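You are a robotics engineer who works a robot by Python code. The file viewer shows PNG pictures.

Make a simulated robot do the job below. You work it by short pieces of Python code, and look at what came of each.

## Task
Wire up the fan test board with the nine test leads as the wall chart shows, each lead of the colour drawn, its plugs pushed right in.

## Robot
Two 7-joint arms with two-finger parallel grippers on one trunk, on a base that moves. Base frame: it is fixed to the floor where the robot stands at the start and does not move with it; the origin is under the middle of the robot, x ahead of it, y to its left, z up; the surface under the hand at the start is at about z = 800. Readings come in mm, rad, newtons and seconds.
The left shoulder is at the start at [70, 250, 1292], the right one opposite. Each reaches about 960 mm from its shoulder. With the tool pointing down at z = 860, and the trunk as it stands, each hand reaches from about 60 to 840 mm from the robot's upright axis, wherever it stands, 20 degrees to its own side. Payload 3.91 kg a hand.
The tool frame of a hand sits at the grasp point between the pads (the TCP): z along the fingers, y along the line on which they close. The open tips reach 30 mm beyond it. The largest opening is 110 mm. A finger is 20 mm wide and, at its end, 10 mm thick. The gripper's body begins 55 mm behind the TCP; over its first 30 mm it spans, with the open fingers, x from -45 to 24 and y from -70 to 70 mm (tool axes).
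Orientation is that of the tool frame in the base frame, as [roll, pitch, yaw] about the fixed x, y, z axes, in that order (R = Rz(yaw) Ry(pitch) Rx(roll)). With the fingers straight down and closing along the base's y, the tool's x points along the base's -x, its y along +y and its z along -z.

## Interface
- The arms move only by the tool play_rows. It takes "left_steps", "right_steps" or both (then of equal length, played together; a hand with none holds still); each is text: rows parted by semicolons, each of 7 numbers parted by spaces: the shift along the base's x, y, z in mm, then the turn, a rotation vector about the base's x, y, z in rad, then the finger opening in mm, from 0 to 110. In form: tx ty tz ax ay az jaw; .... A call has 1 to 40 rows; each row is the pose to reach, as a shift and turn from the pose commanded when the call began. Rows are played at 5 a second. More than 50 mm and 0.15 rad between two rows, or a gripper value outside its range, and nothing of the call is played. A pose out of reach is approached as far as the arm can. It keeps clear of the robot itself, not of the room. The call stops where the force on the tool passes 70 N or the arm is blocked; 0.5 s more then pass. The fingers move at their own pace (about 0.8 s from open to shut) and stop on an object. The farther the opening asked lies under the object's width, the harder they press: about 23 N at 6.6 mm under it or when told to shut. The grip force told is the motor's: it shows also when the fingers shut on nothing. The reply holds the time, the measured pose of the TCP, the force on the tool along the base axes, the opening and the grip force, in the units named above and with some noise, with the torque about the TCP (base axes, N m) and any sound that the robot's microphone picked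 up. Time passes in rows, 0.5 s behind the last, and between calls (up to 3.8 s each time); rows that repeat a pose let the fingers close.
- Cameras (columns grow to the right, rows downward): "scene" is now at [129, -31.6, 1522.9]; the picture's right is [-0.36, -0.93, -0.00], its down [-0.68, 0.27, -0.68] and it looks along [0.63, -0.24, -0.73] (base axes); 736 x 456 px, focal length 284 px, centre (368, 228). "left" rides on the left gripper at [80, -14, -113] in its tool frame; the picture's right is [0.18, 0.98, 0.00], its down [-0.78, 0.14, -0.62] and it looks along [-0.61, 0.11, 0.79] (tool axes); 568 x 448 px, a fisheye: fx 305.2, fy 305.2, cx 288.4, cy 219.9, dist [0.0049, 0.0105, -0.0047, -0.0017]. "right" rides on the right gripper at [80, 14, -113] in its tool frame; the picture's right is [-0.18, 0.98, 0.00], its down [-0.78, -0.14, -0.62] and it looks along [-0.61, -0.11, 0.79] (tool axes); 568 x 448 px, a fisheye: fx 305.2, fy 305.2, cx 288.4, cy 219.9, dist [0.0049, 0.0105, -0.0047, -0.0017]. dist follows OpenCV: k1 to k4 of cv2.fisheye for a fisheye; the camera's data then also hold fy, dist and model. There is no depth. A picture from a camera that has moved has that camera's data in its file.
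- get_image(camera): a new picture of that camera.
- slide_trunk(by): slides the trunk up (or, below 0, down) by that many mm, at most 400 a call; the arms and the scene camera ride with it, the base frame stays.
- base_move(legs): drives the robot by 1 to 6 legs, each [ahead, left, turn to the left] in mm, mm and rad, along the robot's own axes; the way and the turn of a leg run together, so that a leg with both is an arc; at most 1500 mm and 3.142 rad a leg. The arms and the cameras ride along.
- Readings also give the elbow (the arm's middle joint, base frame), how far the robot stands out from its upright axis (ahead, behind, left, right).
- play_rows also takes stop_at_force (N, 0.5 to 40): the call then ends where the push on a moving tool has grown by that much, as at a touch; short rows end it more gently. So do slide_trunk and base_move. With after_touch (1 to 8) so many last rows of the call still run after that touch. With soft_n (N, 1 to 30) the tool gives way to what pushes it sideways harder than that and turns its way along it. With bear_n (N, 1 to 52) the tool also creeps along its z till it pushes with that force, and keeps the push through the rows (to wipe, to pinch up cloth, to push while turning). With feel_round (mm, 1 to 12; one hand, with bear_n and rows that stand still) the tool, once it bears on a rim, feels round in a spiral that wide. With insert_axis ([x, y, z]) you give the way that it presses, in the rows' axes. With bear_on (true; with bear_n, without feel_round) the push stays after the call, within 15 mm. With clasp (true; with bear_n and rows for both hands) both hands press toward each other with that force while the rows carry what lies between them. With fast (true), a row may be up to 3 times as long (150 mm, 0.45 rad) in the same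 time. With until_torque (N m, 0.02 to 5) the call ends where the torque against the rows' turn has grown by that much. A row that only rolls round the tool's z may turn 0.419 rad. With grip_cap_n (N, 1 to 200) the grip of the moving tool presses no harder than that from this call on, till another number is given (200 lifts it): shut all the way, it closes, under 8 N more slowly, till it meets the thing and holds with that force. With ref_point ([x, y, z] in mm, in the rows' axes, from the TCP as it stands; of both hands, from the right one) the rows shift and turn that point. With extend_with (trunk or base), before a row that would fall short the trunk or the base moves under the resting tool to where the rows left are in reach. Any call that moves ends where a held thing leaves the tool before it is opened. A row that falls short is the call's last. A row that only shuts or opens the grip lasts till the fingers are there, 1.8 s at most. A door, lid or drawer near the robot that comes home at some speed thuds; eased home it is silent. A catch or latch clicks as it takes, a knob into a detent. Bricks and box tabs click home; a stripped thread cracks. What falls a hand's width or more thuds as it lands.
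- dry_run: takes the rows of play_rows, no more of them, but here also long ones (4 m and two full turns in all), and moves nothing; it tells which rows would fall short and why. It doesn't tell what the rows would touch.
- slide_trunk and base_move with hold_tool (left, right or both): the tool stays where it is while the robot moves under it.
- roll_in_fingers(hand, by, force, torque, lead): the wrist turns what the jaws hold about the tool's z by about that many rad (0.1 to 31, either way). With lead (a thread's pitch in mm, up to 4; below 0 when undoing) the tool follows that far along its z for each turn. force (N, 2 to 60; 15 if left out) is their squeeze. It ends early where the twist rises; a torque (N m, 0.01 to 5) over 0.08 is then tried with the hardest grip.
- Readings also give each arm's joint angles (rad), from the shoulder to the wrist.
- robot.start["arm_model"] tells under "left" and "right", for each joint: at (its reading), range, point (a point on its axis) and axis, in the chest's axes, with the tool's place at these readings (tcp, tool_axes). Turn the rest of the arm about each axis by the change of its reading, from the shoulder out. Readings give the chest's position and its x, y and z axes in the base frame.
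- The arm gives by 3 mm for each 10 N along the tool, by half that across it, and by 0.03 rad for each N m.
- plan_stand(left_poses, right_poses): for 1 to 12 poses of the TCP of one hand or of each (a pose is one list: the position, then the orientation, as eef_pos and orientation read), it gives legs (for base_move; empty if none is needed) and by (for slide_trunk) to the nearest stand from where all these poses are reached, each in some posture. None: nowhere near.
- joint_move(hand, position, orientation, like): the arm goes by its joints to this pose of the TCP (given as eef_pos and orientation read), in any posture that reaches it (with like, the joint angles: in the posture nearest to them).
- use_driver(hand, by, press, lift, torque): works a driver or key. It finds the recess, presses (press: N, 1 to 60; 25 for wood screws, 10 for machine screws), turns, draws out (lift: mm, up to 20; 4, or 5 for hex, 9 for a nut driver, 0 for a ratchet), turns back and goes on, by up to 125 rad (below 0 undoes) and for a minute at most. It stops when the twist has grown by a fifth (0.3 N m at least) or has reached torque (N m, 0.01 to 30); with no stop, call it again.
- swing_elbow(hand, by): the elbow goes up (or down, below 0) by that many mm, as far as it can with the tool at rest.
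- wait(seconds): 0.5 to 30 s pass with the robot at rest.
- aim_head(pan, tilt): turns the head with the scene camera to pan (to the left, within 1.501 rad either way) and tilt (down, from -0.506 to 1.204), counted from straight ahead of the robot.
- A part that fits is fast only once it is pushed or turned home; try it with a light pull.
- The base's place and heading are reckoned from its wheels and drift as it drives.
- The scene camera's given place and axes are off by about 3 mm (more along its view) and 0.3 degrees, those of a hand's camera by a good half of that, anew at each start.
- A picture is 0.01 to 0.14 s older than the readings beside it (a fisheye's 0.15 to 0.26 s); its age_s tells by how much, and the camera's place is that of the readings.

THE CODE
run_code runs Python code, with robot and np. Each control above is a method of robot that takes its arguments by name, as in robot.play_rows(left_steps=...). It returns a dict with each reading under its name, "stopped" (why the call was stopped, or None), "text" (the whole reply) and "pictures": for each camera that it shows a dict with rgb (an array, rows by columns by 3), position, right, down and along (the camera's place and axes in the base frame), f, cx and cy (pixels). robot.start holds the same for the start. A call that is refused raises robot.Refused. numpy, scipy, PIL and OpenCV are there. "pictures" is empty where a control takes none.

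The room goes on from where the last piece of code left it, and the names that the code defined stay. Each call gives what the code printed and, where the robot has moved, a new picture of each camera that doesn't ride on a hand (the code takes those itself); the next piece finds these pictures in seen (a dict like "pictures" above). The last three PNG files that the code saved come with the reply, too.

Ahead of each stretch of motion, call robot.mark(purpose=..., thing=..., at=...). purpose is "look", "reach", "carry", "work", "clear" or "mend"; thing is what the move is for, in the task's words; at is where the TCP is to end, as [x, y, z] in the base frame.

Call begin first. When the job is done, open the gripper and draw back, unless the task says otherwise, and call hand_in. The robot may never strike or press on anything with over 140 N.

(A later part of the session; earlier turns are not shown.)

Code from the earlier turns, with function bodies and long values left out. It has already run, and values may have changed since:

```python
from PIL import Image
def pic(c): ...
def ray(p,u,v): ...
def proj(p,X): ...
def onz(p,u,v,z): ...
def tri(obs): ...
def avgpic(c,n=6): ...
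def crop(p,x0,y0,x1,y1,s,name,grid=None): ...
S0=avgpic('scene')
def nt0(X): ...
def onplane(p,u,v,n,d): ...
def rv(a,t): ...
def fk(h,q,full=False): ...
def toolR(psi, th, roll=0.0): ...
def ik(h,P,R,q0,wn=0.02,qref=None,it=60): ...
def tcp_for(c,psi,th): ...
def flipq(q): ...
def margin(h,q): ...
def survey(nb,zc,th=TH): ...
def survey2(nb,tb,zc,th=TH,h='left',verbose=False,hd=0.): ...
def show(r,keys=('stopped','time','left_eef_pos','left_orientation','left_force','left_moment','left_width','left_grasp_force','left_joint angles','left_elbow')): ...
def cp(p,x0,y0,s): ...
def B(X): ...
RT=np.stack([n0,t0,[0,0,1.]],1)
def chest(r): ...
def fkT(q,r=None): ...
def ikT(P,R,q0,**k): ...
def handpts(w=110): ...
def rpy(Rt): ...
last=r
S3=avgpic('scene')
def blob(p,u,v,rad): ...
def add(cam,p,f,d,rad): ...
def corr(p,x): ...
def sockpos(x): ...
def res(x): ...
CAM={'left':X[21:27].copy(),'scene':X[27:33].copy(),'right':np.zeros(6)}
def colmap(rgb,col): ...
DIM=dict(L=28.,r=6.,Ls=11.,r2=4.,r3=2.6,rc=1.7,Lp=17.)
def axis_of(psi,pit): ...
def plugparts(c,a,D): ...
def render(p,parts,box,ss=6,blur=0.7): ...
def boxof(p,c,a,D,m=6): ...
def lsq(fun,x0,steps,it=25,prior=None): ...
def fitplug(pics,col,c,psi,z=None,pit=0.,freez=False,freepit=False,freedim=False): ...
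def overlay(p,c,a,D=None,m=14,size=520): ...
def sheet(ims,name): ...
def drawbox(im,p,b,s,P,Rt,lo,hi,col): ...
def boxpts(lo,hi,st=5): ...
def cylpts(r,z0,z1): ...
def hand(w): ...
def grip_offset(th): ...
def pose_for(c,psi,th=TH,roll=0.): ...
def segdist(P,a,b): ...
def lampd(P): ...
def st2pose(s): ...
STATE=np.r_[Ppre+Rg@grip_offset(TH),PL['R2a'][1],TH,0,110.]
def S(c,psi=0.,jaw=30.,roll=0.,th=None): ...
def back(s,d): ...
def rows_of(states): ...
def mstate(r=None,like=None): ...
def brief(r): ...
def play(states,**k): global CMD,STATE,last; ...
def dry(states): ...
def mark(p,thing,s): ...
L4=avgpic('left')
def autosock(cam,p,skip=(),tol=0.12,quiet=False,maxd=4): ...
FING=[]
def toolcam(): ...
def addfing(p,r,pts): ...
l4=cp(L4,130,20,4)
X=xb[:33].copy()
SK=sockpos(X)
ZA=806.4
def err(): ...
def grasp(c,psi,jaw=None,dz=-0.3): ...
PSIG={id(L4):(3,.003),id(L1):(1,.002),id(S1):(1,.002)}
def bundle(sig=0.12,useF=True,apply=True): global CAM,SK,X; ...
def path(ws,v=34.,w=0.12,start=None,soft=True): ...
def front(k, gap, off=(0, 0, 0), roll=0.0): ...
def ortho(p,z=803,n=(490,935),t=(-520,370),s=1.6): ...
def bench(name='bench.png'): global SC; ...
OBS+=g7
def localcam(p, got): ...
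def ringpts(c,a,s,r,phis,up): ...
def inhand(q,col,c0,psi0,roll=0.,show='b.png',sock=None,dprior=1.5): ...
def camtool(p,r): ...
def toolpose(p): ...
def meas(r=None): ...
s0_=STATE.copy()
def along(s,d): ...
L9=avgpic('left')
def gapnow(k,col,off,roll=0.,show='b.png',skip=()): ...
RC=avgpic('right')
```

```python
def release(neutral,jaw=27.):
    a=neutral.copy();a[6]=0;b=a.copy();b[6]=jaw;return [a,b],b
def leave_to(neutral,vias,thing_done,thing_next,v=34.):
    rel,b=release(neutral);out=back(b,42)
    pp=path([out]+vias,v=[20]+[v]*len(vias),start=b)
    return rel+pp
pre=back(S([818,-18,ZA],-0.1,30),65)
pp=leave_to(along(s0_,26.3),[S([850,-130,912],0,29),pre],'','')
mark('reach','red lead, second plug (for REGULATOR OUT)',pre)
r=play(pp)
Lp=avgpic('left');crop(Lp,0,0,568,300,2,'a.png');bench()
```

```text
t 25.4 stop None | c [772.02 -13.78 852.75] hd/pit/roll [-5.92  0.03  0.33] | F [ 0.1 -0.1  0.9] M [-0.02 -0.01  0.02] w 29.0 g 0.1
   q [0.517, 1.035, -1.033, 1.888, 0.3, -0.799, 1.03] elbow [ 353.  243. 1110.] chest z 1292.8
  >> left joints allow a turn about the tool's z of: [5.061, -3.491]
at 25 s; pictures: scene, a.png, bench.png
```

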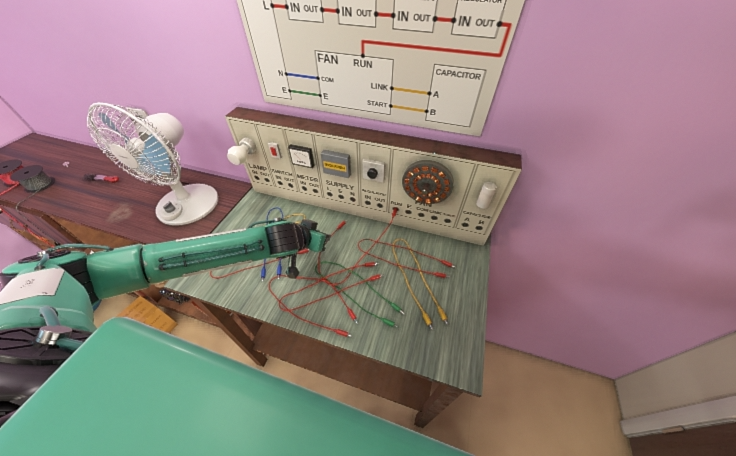

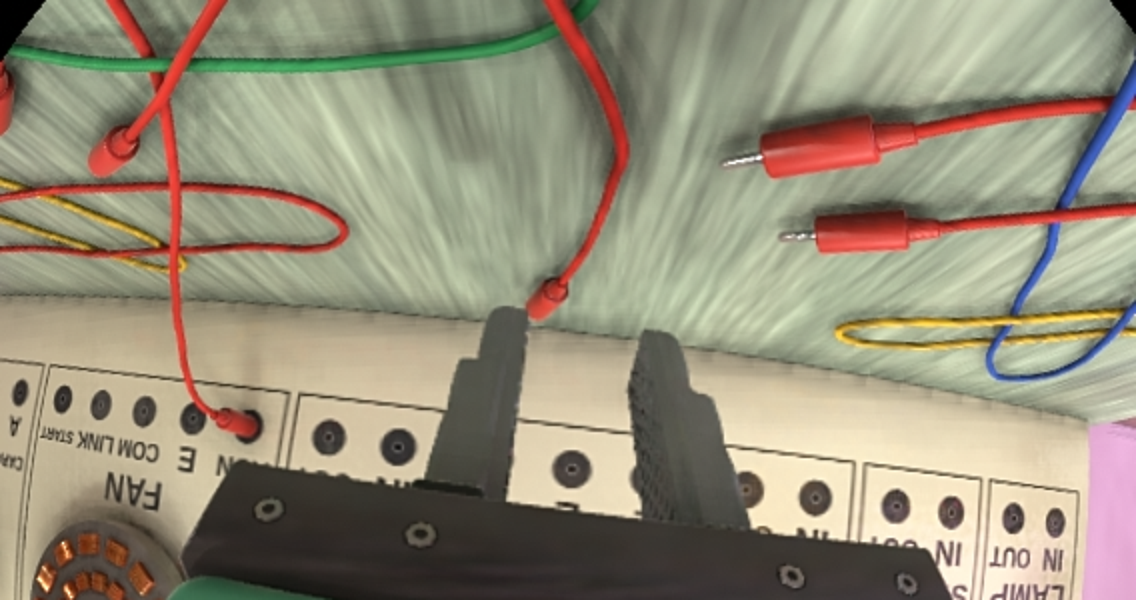

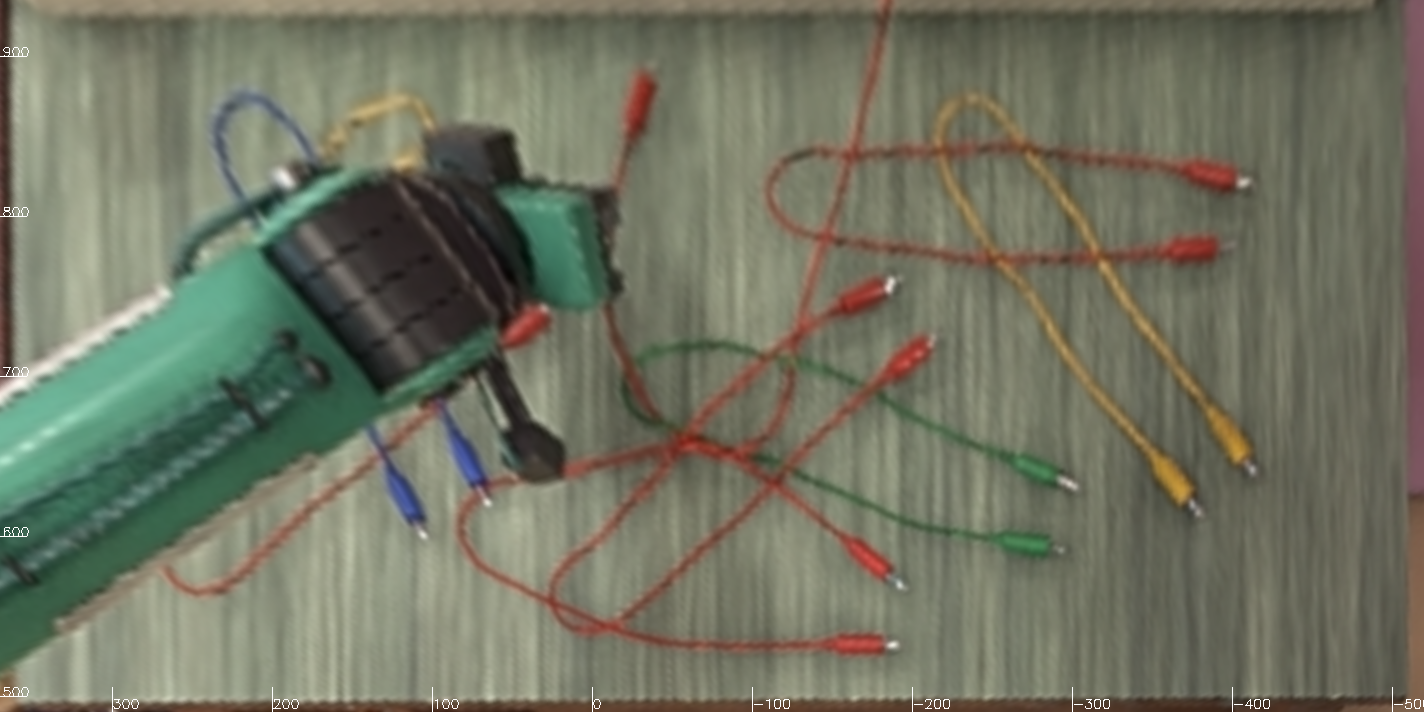

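```python
ZT=800.0;ZA=805.9
def refit_fing():
    global FING
    FING=[]
    P,R=toolpose(L4)
    for X3,uv in [((10,-15,30),l4(537,540)[1:]),((10,15,30),l4(767,578)[1:]),((-10,15,30),l4(737,695)[1:])]: FING.append((L4,B(P+R@np.array(X3,float)),*uv))
refit_fing()
gp=autosock('left',Lp,quiet=True,skip=('RUN',));OBS+=gp;PSIG[id(Lp)]=(0.4,0.001);xb=bundle()
PSB=float(np.arctan(-X[1]/400));AX=axis_of(PSB,0)
def locate(col,c,psi,p=None,usescene=True,name='b.png'):
    p=p or avgpic('left',4);q=corr(p,CAM['left']);pics=[q];D0=DIM['r'];DIM['r']=6.1
    x,cost=fitplug(pics,col,np.r_[c[:2],ZA],psi);print('hand cam',x[:2],np.degrees(x[2]).round(1),round(cost,3))
    ims=[overlay(q,x[[0,1,3]],axis_of(x[2],0),m=22)]
    if usescene:
        x2,cost=fitplug([SC],col,x[[0,1,3]],x[2]);print('scene   ',x2[:2],np.degrees(x2[2]).round(1),round(cost,3));ims.append(overlay(SC,x[[0,1,3]],axis_of(x[2],0),m=10))
    DIM['r']=D0;sheet(ims,name);return x[:2],x[2]
c,psi=locate('R',[871,-30],-0.25,Lp)
```

```text
plane [929.413  -2.146 874.26 ] t [ 309.906  -52.132 -455.216] 
left [-0.813  0.38  -3.548] [ 0.449 -0.694  0.573] scene [1.242 0.914 7.477] [-1.626  3.271  2.904] cost 30.6 278
  left 14 rms [0.049 0.03 ] pose [ 0.14 -0.07 -0.18] [ 0.7 -0.5  0.2]
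  left 14 rms [0.076 0.068] pose [0.71 0.56 1.08] [-1.4  0.4  0.6]
  scene 18 rms [0.031 0.026] pose [0.02 0.   0.03] [-0.   0.1  0.1]
  scene 18 rms [0.029 0.028] pose [-0.24  0.04 -0.39] [ 0.1 -0.6 -0.1]
  left 13 rms [0.028 0.061] pose [1.12 0.7  0.62] [-0.3  0.9 -0.1]
  left 7 rms [0.067 0.043] pose [-0.17  0.13 -0.25] [-0.6 -0.1  0.2]
  left 11 rms [0.025 0.039] pose [-0.2   0.06  0.46] [-0.3 -0.2  0.1]
  left 11 rms [0.028 0.053] pose [ 0.31 -0.24  0.59] [ 0.5  1.3 -1.1]
  fing [ 1.527 -0.208 -0.533 -0.665 -1.213  0.63 ]
hand cam [868.608 -32.318] -16.9 0.051
scene    [871.428 -30.409] -16.5 0.021
at 25 s; pictures: b.png
```

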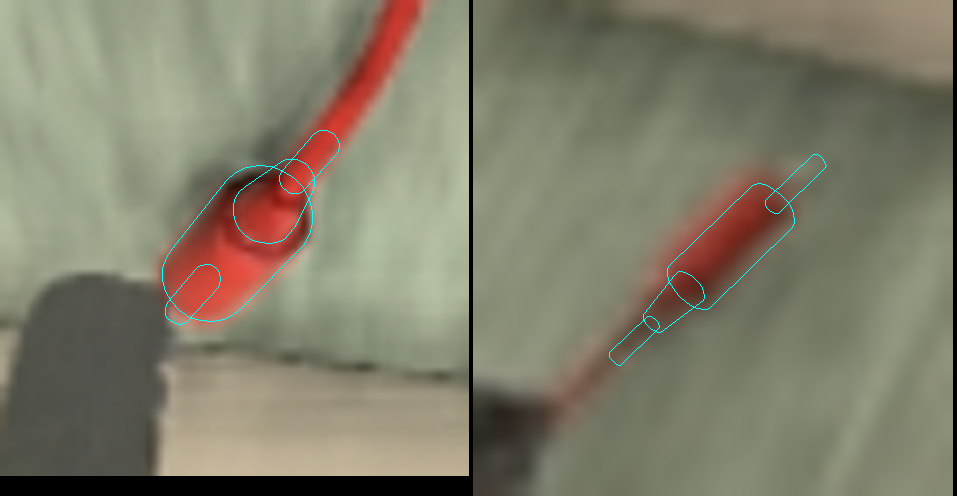

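```python
ZA=X[2]-69.2;ZG=805.2
c,psi=locate('R',[871,-31],-0.29,Lp,name='c.png')
def grasp(c,psi,jaw=None,vias=(),rear=1.5):
    g=S(np.r_[c[:2],ZG]-axis_of(psi,0)*rear,psi,STATE[6] if jaw is None else jaw)
    mid=back(g,20);mid[2]+=3
    pp=path(list(vias)+[mid,g],v=[26]*(len(vias)+1)+[11],soft=False);cl=g.copy();cl[6]=0
    r=play(pp+[cl]);return r
OFF=np.array([1.5,0.3,0.3])
def carry(k,vias=(),roll=0.,gap=9.,v=32,lift=35,dry_=False):
    tgt=front(k,gap,OFF,roll);up=STATE.copy();up[2]+=lift
    mid=along(tgt,-22);mid[2]+=3
    ws=[up]+list(vias)+[mid,tgt]
    pp=path(ws,v=[22]+[v]*(len(ws)-2)+[16])
    return pp,tgt
r=grasp(c,psi)
assert 10<r['left_width']<13
tgt=front('REG_OUT',9,OFF);up=STATE.copy();up[2]+=35
mid=along(tgt,-14);mid[1]+=25;mid[2]+=3
mark('carry','red lead plug to REGULATOR OUT',tgt)
r=play(path([up,mid,tgt],v=[22,30,16]))
DONE=['RUN']
c,a,x=gapnow('REG_OUT','R',OFF,skip=DONE);bench()
```

```text
hand cam [871.072 -32.538] -17.0 0.053
scene    [872.06  -30.002] -16.0 0.022
t 27.7 stop None | c [869.37 -31.1  805.79] hd/pit/roll [-17.15   0.09  -0.06] | F [-0.1 -0.3  0. ] M [-0.04 -0.01 -0.03] w 10.9 g 23.2
   q [0.738, 0.859, -1.203, 1.48, 0.618, -0.522, 0.62] elbow [ 422.  195. 1093.] chest z 1293.5
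  >> left joints allow a turn about the tool's z of: [5.411, -3.84]
t 30.0 stop None | c [ 888.86 -146.76  874.35] hd/pit/roll [0.11 0.04 0.05] | F [-0.8  1.4 -1.1] M [0.01 0.01 0.  ] w 10.9 g 22.5
   q [0.77, 0.606, -1.094, 1.602, 0.279, -1.065, 1.037] elbow [ 478.  120. 1054.] chest z 1293.4
  >> left joints allow a turn about the tool's z of: [5.061, -2.967]
sockets 9 cam [ 0.28 -0.36  0.4 ] fit [ 0.26  0.03 -0.54] [0.3 0.1] | face to socket [25.45  0.96  0.12] tip to socket [9.45 0.85 0.08]
at 30 s; pictures: scene, c.png, b.png, bench.png
```

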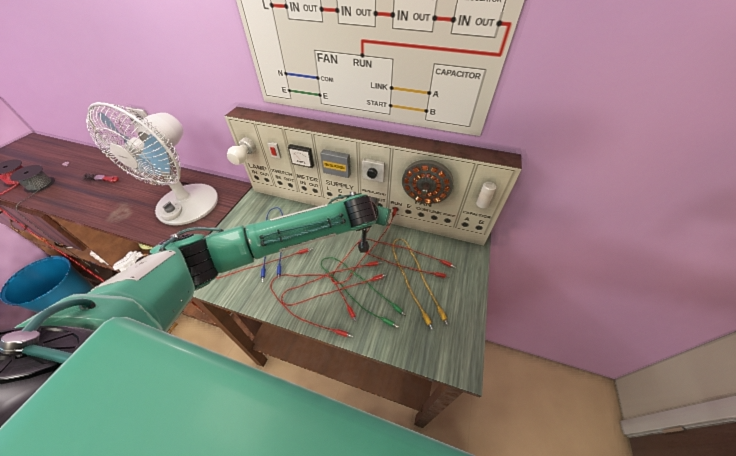

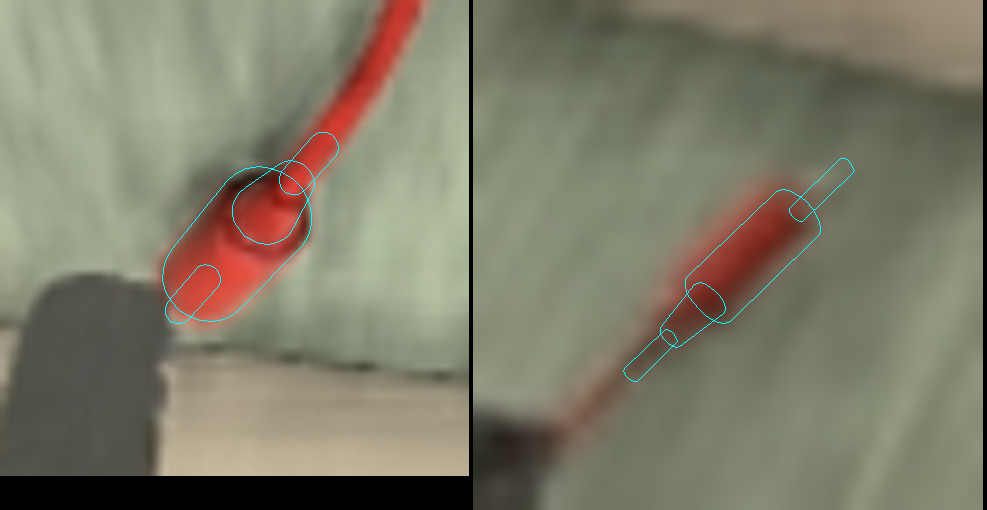

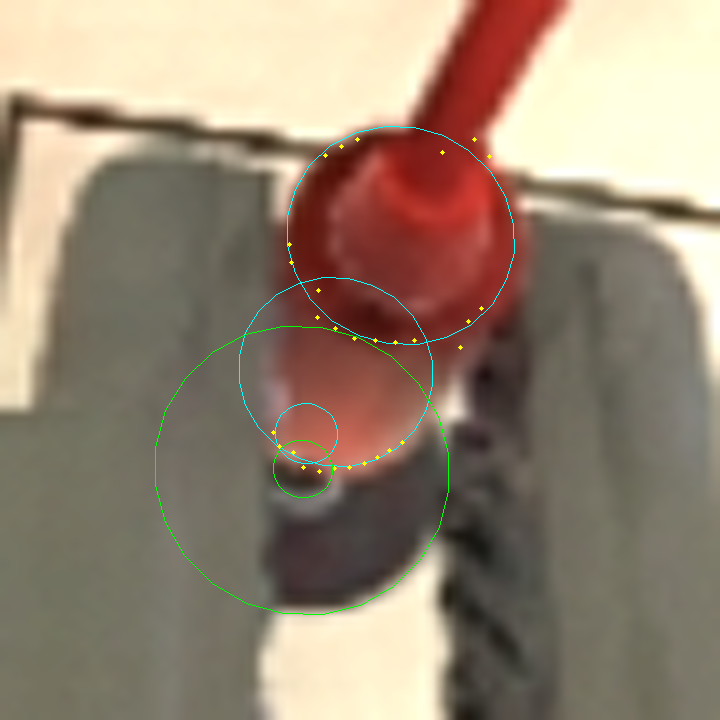

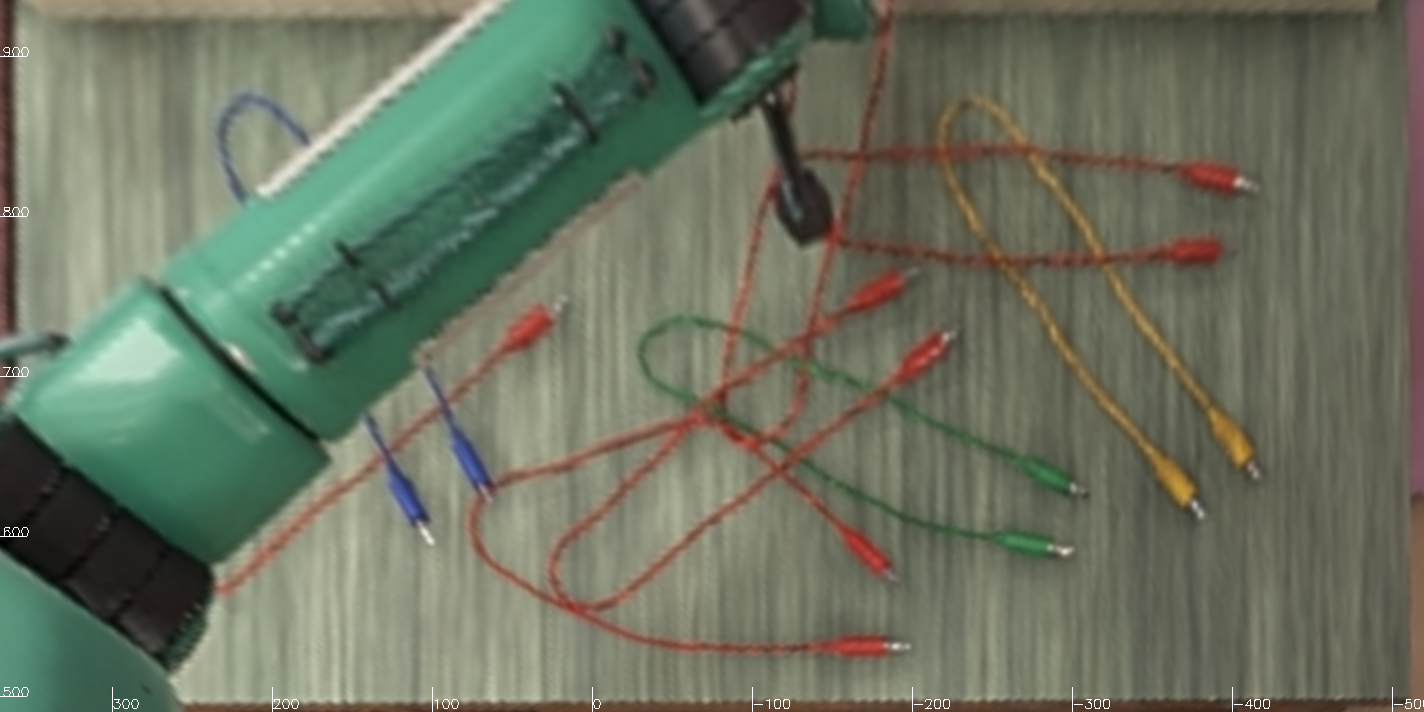

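```python
BIAS=np.array([-0.9,0.26,0.55])
def insert(k,c,a,thing,roll=0.,extra=6.0):
    global NEUT
    Rr=rv([1,0,0],roll)
    d=SK[k]-(c+a*13.75);dt=SK[k]-(c+a*29.75);depth=d@AX+0.9
    lat=dt-AX*(dt@AX)-Rr@np.r_[0,BIAS[1:]]
    assert np.linalg.norm(lat)<4.5 and 18<depth<36,(lat,depth)
    s=STATE.copy();s[:3]+=lat
    ds=list(np.linspace(0,depth-3,int(np.ceil((depth-3)/4.5))+1)[1:])+[depth,depth+2.5,depth+4.5,depth+extra]
    mark('work',thing,along(s,depth))
    r=play([along(s,x) for x in ds],stop_at_force=17)
    m=mstate();Fp=-(RT.T@np.array(r['left_force']))@AX
    snap='snap' in r['text']
    NEUT=STATE.copy()
    if not r['stopped']: NEUT=along(STATE,-0.43*Fp)
    print('depth',round(depth,1),'lat',lat.round(2),'push',round(Fp,1),'snap',snap)
    return snap,Fp
def pull(k,col,roll=0.):
    m0=mstate()[:3]
    r=play([along(NEUT,x) for x in(1.0,-1.9,-1.9)]);Fp=(RT.T@np.array(r['left_force']))@AX
    print('pull',round(Fp,1),'moved',((mstate()[:3]-m0)@AX).round(2))
    c,a,x=gapnow(k,col,OFF,roll,skip=DONE)
    return Fp,(SK[k]-c-a*13.75)@AX
snap,Fp=insert('REG_OUT',c,a,'red lead plug into REGULATOR OUT')
if snap: pull('REG_OUT','R');DONE.append('REG_OUT')
bench()
```

```text
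t 32.4 stop None | c [ 916.09 -144.39  874.36] hd/pit/roll [0.19 0.4  0.38] | F [-14.2   2.    2.1] M [0.02 0.15 0.08] w 10.9 g 22.7
   q [0.817, 0.567, -1.105, 1.496, 0.321, -1.025, 0.997] elbow [ 493.  108. 1061.] chest z 1291.6
  >> left joints allow a turn about the tool's z of: [5.061, -2.967]
  >> heard: snap
depth 26.4 lat [-0.    0.54 -0.47] push 14.2 snap True
t 33.1 stop None | c [ 916.42 -144.85  873.84] hd/pit/roll [ 0.24 -0.25  0.11] | F [3.5 2.  0.5] M [ 0.01 -0.12  0.04] w 10.9 g 23.2
   q [0.806, 0.574, -1.101, 1.513, 0.302, -1.023, 1.009] elbow [ 491.  108. 1058.] chest z 1291.8
  >> left joints allow a turn about the tool's z of: [5.061, -2.967]
pull 3.5 moved 0.33
sockets 8 cam [-0.29 -0.64  0.17] fit [-0.66 -0.75 -0.47] [-0.4 -0.8] | face to socket [-1.19 -0.06  0.79] tip to socket [-17.19  -0.02   1.03]
at 33 s; pictures: scene, b.png, bench.png
```

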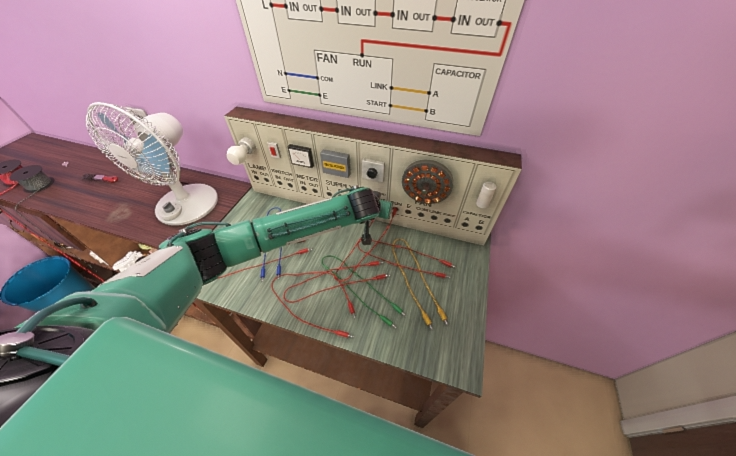

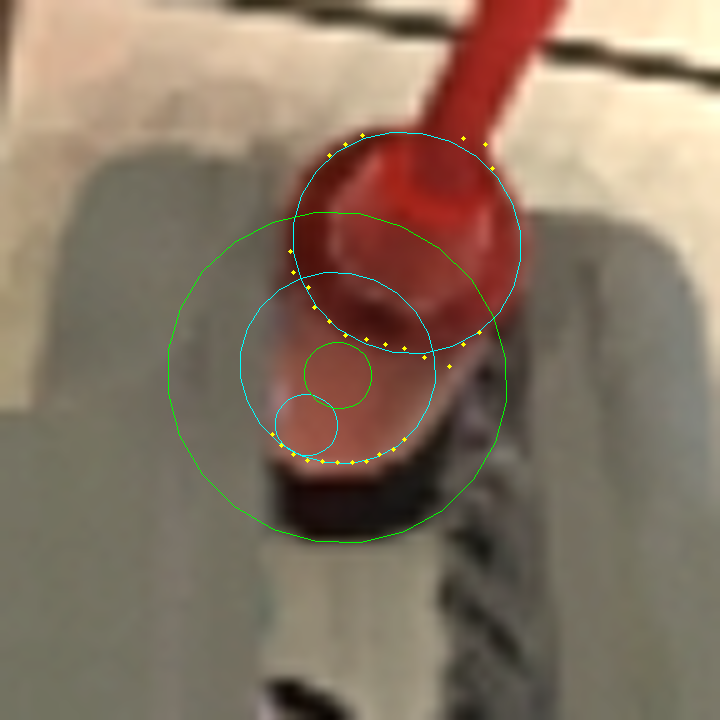

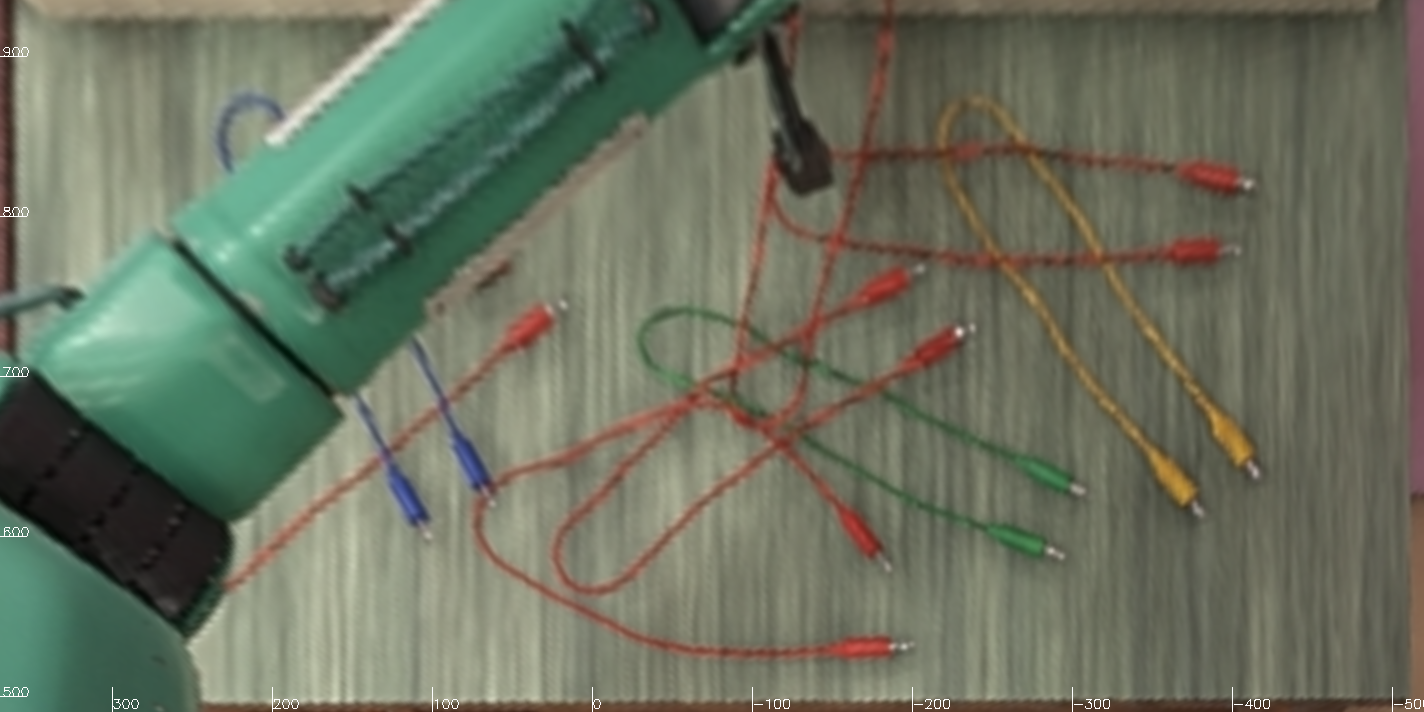

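```python
cS0=corr(S0,CAM['scene']);cS3=corr(S3,CAM['scene'])
FC,e=tri([(cS0,155,175),(cS3,134,145)]);FC=nt0(FC);print(FC,e)
for p,pts in((cS0,[(213,190),(205,208),(200,160),(180,216),(150,133)]),(cS3,[(182,165),(172,183),(170,135),(150,186),(115,103)])):
    for uv in pts:
        o,d=ray(p,*uv);v=B(FC)-o;cl=o+d*(v@d);print(round(np.linalg.norm(cl-B(FC))),nt0(cl).round(),end=' | ')
    print()
def boxd(P,lo,hi):
    d=np.maximum(np.maximum(np.array(lo)-P,P-np.array(hi)),0);return np.linalg.norm(d,axis=1)
def envd(P):
    o={}
    o['board']=boxd(P,(928,-490,800),(1000,345,1102));o['wall']=1000-P[:,0]
    o['table']=boxd(P,(499,-512,770),(1000,364,800))
    o['parts']=np.minimum(boxd(P,(902,-130,978),(930,225,1052)),boxd(P,(893,-455,975),(930,-415,1055)))
    rr=np.hypot(P[:,1]+280,P[:,2]-1015);o['stator']=np.minimum(np.hypot(np.maximum(rr-80,0),np.maximum(900-P[:,0],0)),segdist(P,(882,-280,1015),(930,-280,1015))-8)
    o['lamp']=np.minimum(segdist(P,(866,290,1014),(858,290,1014))-29,segdist(P,(925,290,1014),(870,290,1014))-24)
    o['deskfan']=np.linalg.norm(P-FC,axis=1)-155
    return o
HP=hand(30);HP=HP[HP[:,2]>-136][::3];HPb=HP[HP[:,2]<-20]
def check(states,q=None,verbose=True):
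    q=np.array(last['left_joint angles'] if q is None else q);best={};mm=(9,0);emax=0
    for i,s in enumerate(states):
        P,R=st2pose(s);q,e,er,_=ikT(P,R,q,it=6,wn=0.004);emax=max(emax,e);T,A,pts=fkT(q);mg=margin('left',q);mm=min(mm,mg)
        seg=lambda a,b:np.linspace(a,b,8)
        for nm,pp_,rad in(('hand',P+HPb@R.T,0),('wrist',seg(P-150*R[:,2],P-190*R[:,2]),np.linspace(45,66,8)),('fore',seg(pts[5],pts[3]),np.linspace(55,68,8)),('upper',seg(pts[3],pts[1]),75)):
            for k,d in envd(pp_).items():
                d=(d-rad).min()
                if d<best.get(k,(1e9,))[0]: best[k]=(round(d),nm,i)
    if verbose: print('clear',best,'\n  joint margin %.2f j%d err %.1f'%(*mm,emax),'q end',q,'elbow',pts[3].round())
    return q
pre=back(S([778,-376,ZA],np.radians(-84),30),55)
pp=leave_to(NEUT,[S([850,-230,915],-0.55,30),pre],'','');check(pp);dry(pp)
print('R5a as it lies');qq=check(path([S([824,-388,ZG],np.radians(-102))],start=pre),check(pp,verbose=False))
print('R5a at -84');qq=check(path([S([824,-388,ZG],np.radians(-84))],start=pre),check(pp,verbose=False))
```

```text
[ 768.384  555.984 1055.008] [2.9, 2.9]
137 [789. 439. 987.] | 140 [747. 460. 955.] | 115 [ 833.  461. 1060.] | 118 [712. 515. 960.] | 109 [ 825.  546. 1147.] | 
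126 [810. 471. 972.] | 139 [755. 480. 940.] | 96 [ 846.  501. 1050.] | 124 [713. 515. 953.] | 109 [ 803.  577. 1157.] | 
clear {'board': (40, 'hand', 1), 'wall': (112, 'hand', 1), 'table': (67, 'hand', 20), 'parts': (21, 'hand', 0), 'stator': (36, 'hand', 1), 'lamp': (285, 'upper', 16), 'deskfan': (266, 'upper', 12)} 
  joint margin 0.79 j4 err 0.0 q end [ 0.952  0.531 -1.396  1.441  1.635 -0.738 -0.85 ] elbow [ 527.   92. 1089.]
21 rows: every row is in reach
R5a as it lies
clear {'board': (6, 'wrist', 5), 'wall': (78, 'wrist', 5), 'table': (28, 'hand', 5), 'parts': (51, 'wrist', 3), 'stator': (-22, 'wrist', 5), 'lamp': (291, 'upper', 0), 'deskfan': (302, 'upper', 0)} 
  joint margin 0.60 j2 err 0.0 q end [ 0.972  0.194 -1.291  0.852  1.843 -1.064 -1.453] elbow [ 565.  -36. 1073.]
R5a at -84
clear {'board': (52, 'hand', 5), 'wall': (124, 'hand', 5), 'table': (28, 'hand', 5), 'parts': (75, 'wrist', 2), 'stator': (26, 'wrist', 5), 'lamp': (290, 'upper', 0), 'deskfan': (300, 'upper', 0)} 
  joint margin 0.71 j2 err 0.0 q end [ 0.931  0.308 -1.338  1.107  1.683 -0.776 -1.021] elbow [ 548.    9. 1064.]
at 33 s; pictures: scene
```

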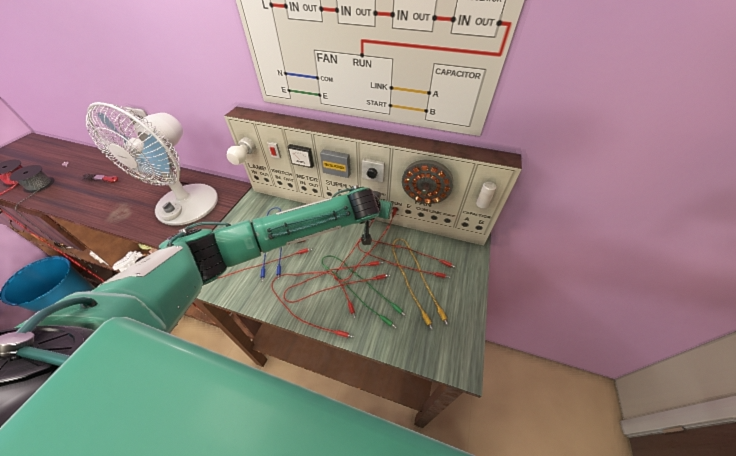

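```python
x,cost=fitplug([SC],'R',[824,-388,ZA],-1.78);print(x[:3],np.degrees(x[2]),cost)
pre=back(S([x[0],x[1],ZA],np.radians(-87),32),50)
pp=leave_to(NEUT,[S([850,-225,915],-0.5,30),S([822,-320,890],-1.25,32),pre],'','');check(pp)
mark('reach','red lead for METER OUT to REGULATOR IN, first plug',pre)
r=play(pp);bench()
Lp=avgpic('left',4);crop(Lp,0,0,568,300,2,'a.png')
c,psi=locate('R',x[:2],x[2],Lp)
```

```text
[ 824.003 -389.723   -1.795] -102.84309054882372 0.029703541664185644
clear {'board': (40, 'hand', 1), 'wall': (112, 'hand', 1), 'table': (64, 'hand', 21), 'parts': (21, 'hand', 0), 'stator': (20, 'wrist', 21), 'lamp': (281, 'upper', 16), 'deskfan': (266, 'upper', 12)} 
  joint margin 0.78 j4 err 0.0 q end [ 0.97   0.397 -1.33   1.198  1.734 -0.849 -1.05 ] elbow [ 549.   43. 1083.]
t 37.9 stop None | c [ 822.48 -354.09  840.08] hd/pit/roll [-86.95   0.09  -0.09] | F [0.1 1.2 0.2] M [ 0.01  0.01 -0.02] w 31.6 g 0.1
   q [0.979, 0.403, -1.349, 1.208, 1.749, -0.833, -1.047] elbow [ 547.   44. 1086.] chest z 1293.0
  >> left joints allow a turn about the tool's z of: [1.92, -4.538]
hand cam [ 822.794 -388.052] -102.1 0.02
scene    [ 823.618 -389.794] -103.1 0.045
at 38 s; pictures: scene, bench.png, a.png, b.png
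```

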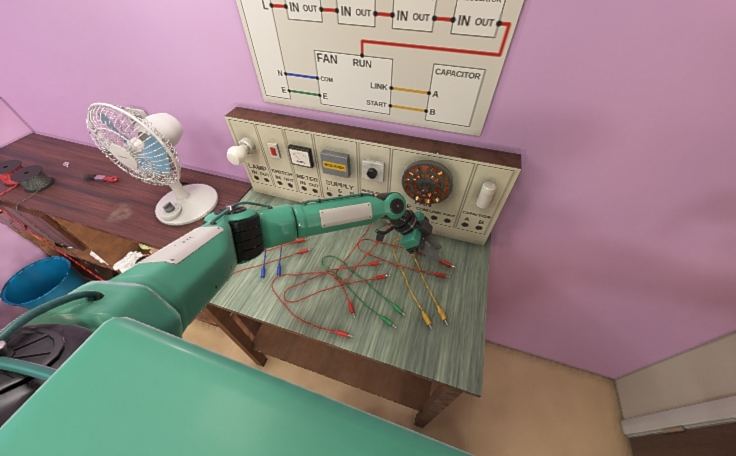

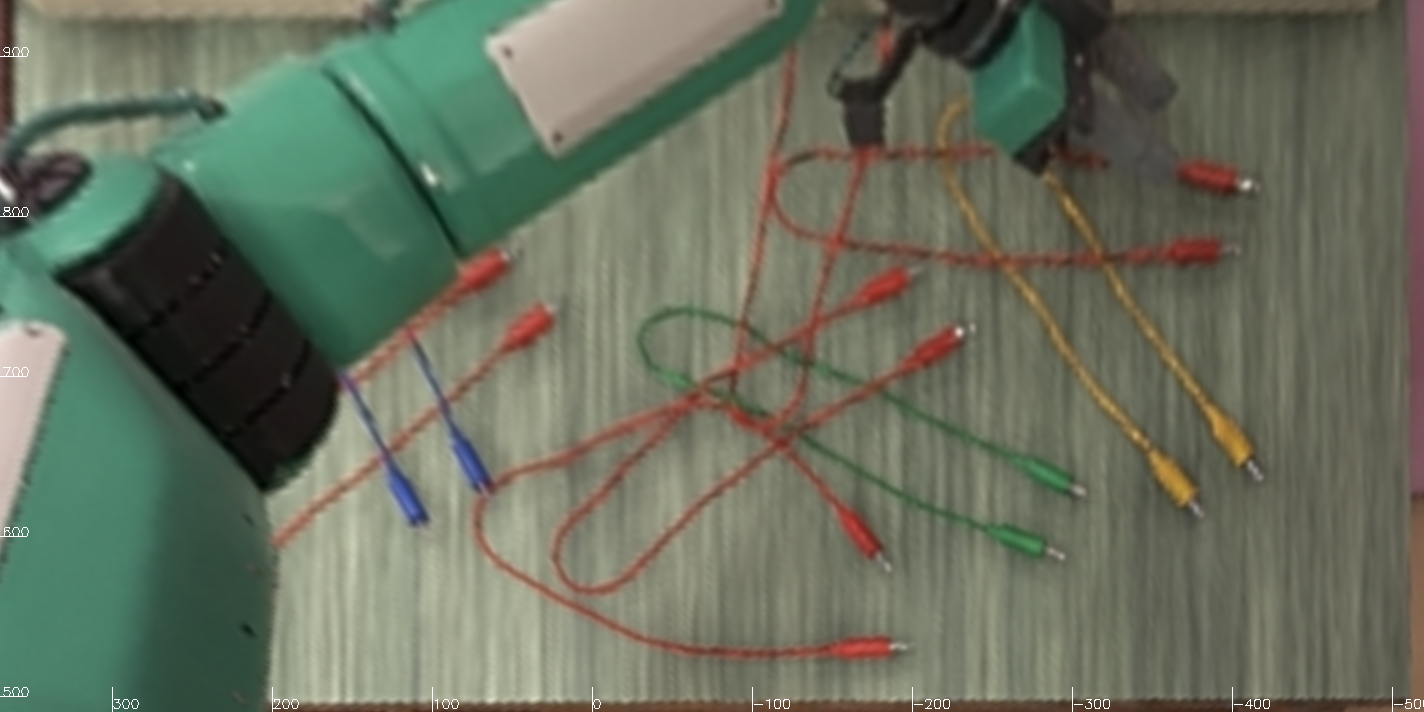

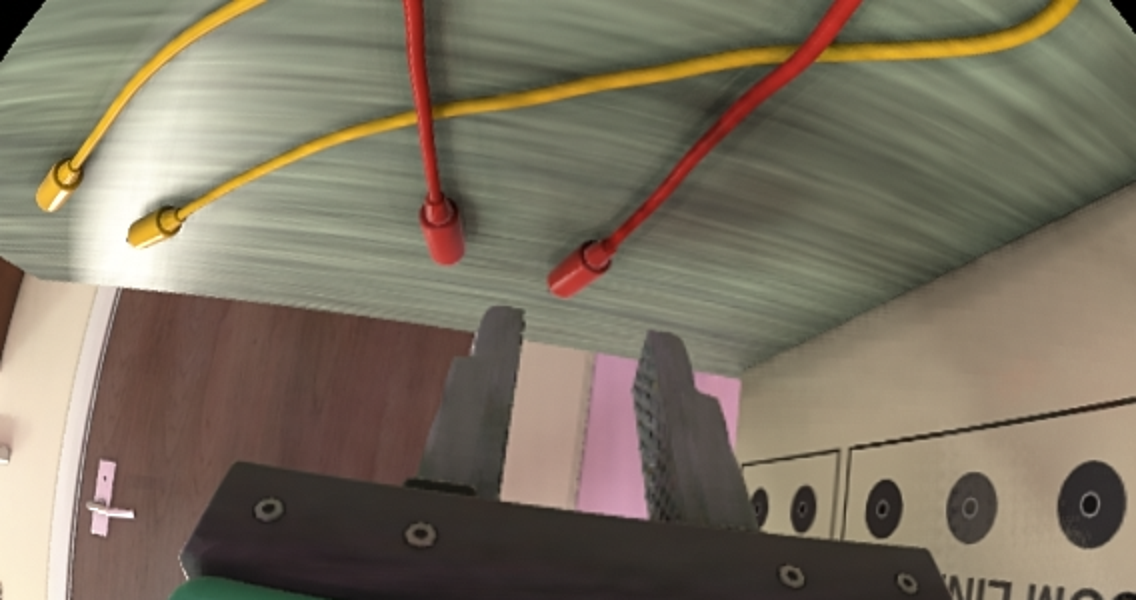

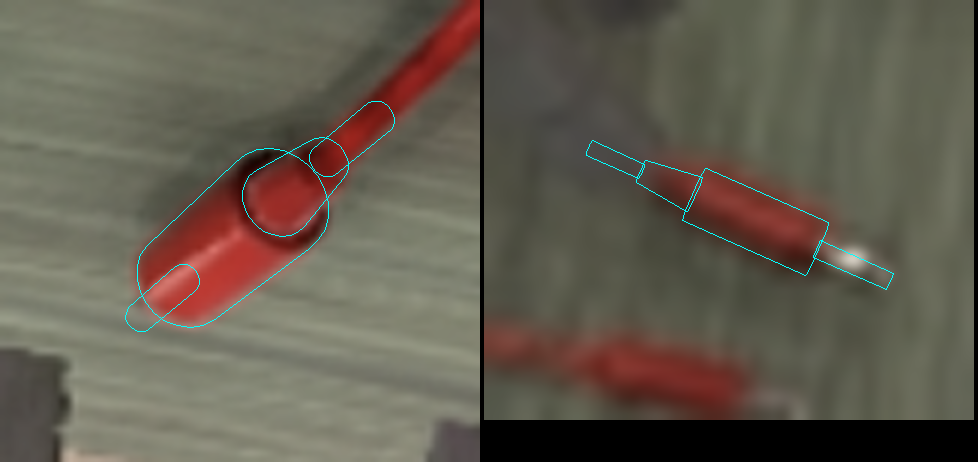

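```python
r=grasp([824.3,-388.6],np.radians(-88))
Lg=avgpic('left',3);crop(Lg,220,110,370,240,5,'a.png')
assert 10<r['left_width']<13
tgt=front('REG_IN',9,OFF);up=STATE.copy();up[2]+=35;up[0]-=8
mid=along(tgt,-25);mid[2]+=4
pp=path([up,S([805,-290,895],-0.95,0),S([825,-150,895],-0.25,0),mid,tgt],v=[22,34,34,30,16]);check(pp)
mark('carry','red lead plug to REGULATOR IN',tgt)
r=play(pp)
c,a,x=gapnow('REG_IN','R',OFF,skip=DONE);bench()
```

```text
t 39.6 stop None | c [ 824.72 -387.2   805.01] hd/pit/roll [-87.78   0.14  -0.25] | F [0.3 0.  1.9] M [ 0.   -0.01  0.02] w 11.3 g 22.9
   q [0.944, 0.295, -1.34, 1.07, 1.745, -0.826, -1.119] elbow [ 551.    4. 1068.] chest z 1293.0
  >> left joints allow a turn about the tool's z of: [1.745, -4.538]
clear {'board': (45, 'wrist', 0), 'wall': (117, 'wrist', 0), 'table': (35, 'hand', 0), 'parts': (47, 'hand', 20), 'stator': (13, 'wrist', 1), 'lamp': (284, 'upper', 5), 'deskfan': (264, 'upper', 9)} 
  joint margin 0.69 j4 err 0.0 q end [ 0.758  0.674 -1.077  1.596  0.325 -1.003  1.001] elbow [ 464.  143. 1065.]
t 43.9 stop None | c [ 888.5  -104.67  873.21] hd/pit/roll [ 0.28 -0.   -0.12] | F [ 0.1  0.  -0.2] M [-0.02 -0.01 -0.03] w 11.3 g 22.6
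   q [0.775, 0.691, -1.107, 1.611, 0.328, -0.998, 1.028] elbow [ 465.  147. 1074.] chest z 1293.0
  >> left joints allow a turn about the tool's z of: [5.061, -3.142]
sockets 9 cam [-0.93  0.29 -0.25] fit [-0.03 -1.17  1.92] [0.1 2.6] | face to socket [25.9   0.95 -1.8 ] tip to socket [ 9.92  0.85 -2.54]
at 44 s; pictures: scene, a.png, b.png, bench.png
```

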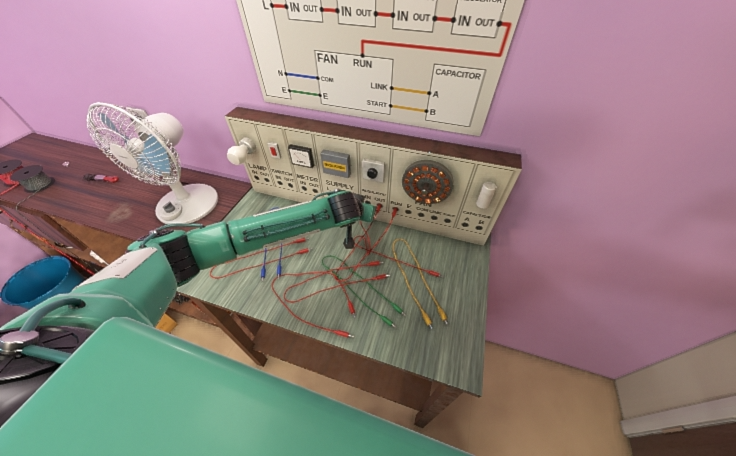

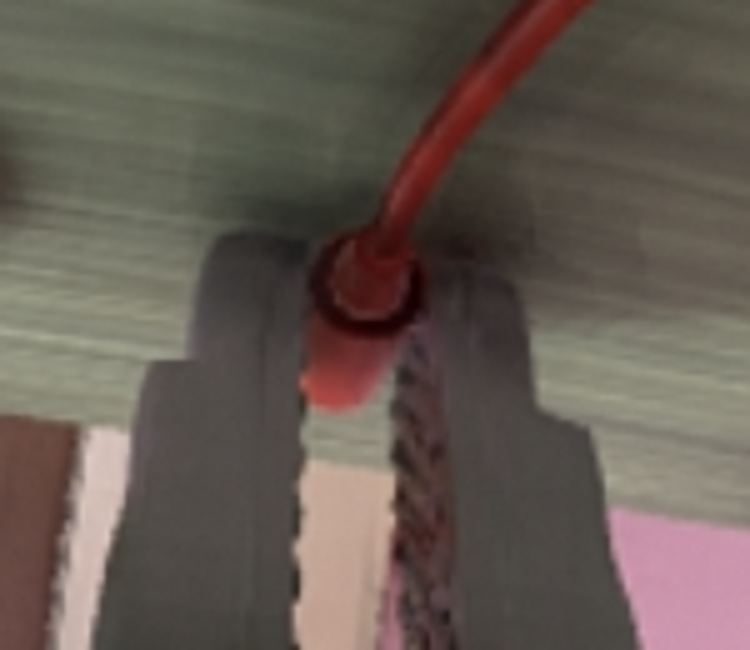

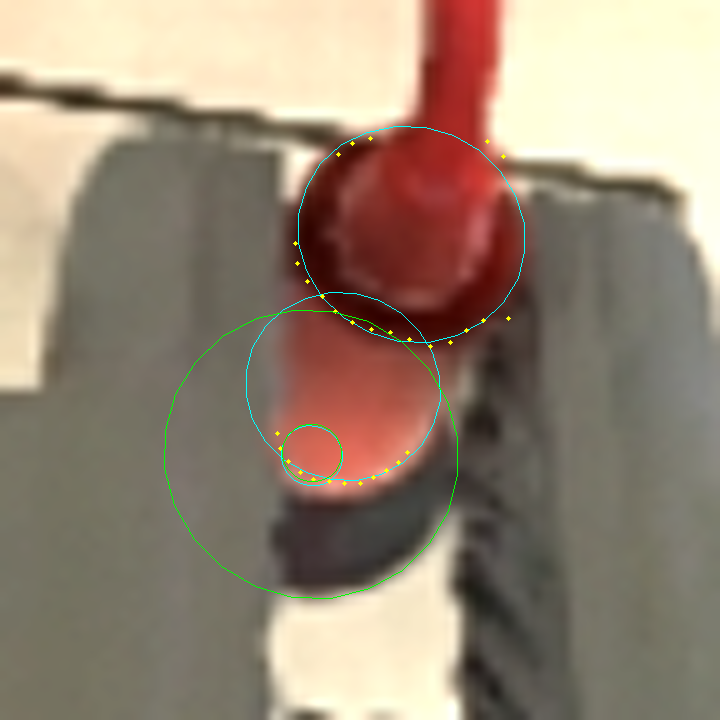

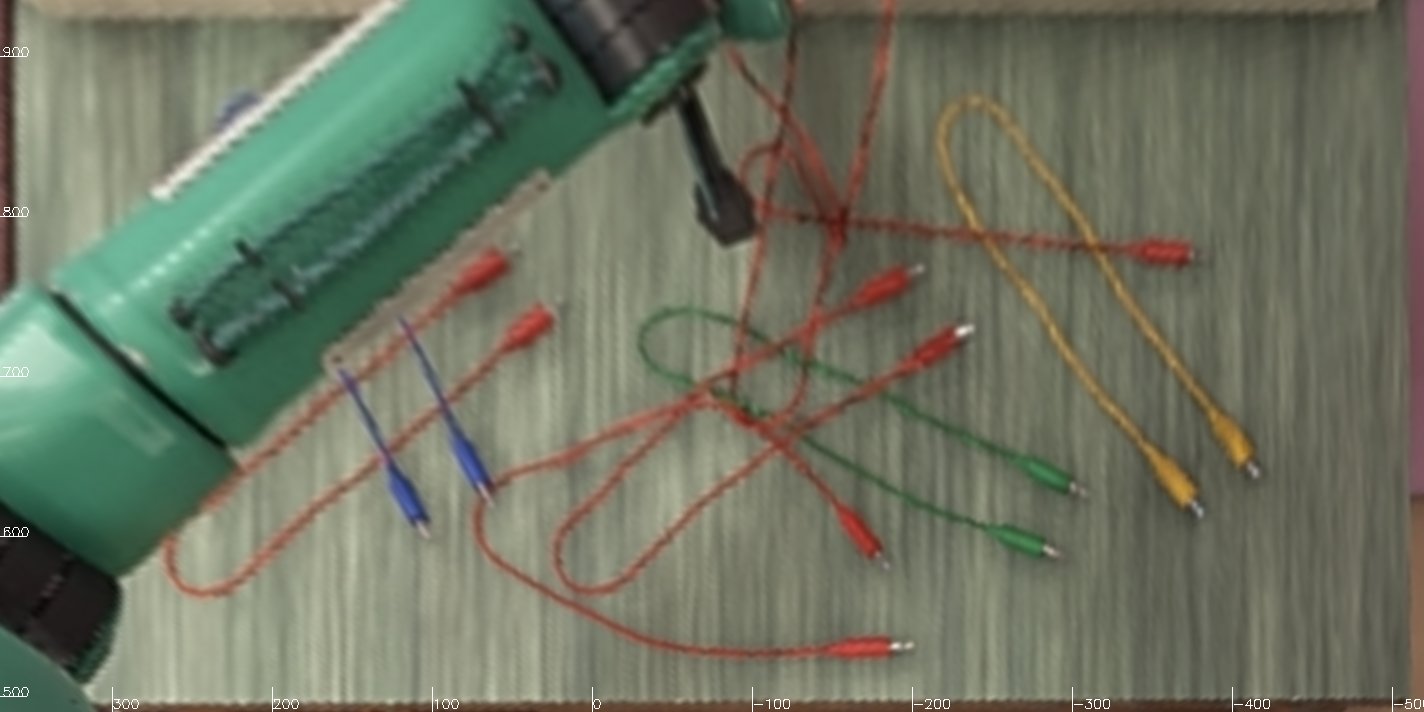

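```python
snap,Fp=insert('REG_IN',c,a,'red lead plug into REGULATOR IN')
if snap: pull('REG_IN','R');DONE.append('REG_IN')
bench()
```

```text
t 46.4 stop stopped in row 10 (left hand): the force on the tool changed by as much as was asked; the commanded pose now lies on the row's line, as far along as the tool got | c [ 912.36 -104.73  872.24] hd/pit/roll [0.61 0.8  0.27] | F [-4.5  2.8  2.9] M [0.09 0.07 0.06] w 11.3 g 22.9
   q [0.806, 0.648, -1.101, 1.518, 0.367, -0.984, 0.977] elbow [ 479.  135. 1072.] chest z 1292.2
  >> left joints allow a turn about the tool's z of: [5.061, -3.142]
  >> heard: snap
  >> stopped in row 10 (left hand): the force on the tool changed by as much as was asked; the commanded pose now lies on the row's line, as far along as the tool got
depth 26.8 lat [-0.    0.54 -3.09] push 4.5 snap True
t 47.3 stop None | c [ 912.17 -104.16  871.  ] hd/pit/roll [ 0.48 -0.48  0.25] | F [1.2 3.1 1.1] M [0.08 0.14 0.06] w 11.3 g 23.0
   q [0.794, 0.649, -1.098, 1.529, 0.332, -0.97, 0.995] elbow [ 478.  132. 1070.] chest z 1292.1
  >> left joints allow a turn about the tool's z of: [5.061, -3.142]
pull 1.3 moved -0.19
sockets 7 cam [-0.17  0.13  0.49] fit [ 0.04 -0.84  1.72] [0.4 2.6] | face to socket [ 2.16 -0.04  0.61] tip to socket [-13.83  -0.29  -0.12]
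at 47 s; pictures: scene, b.png, bench.png
```

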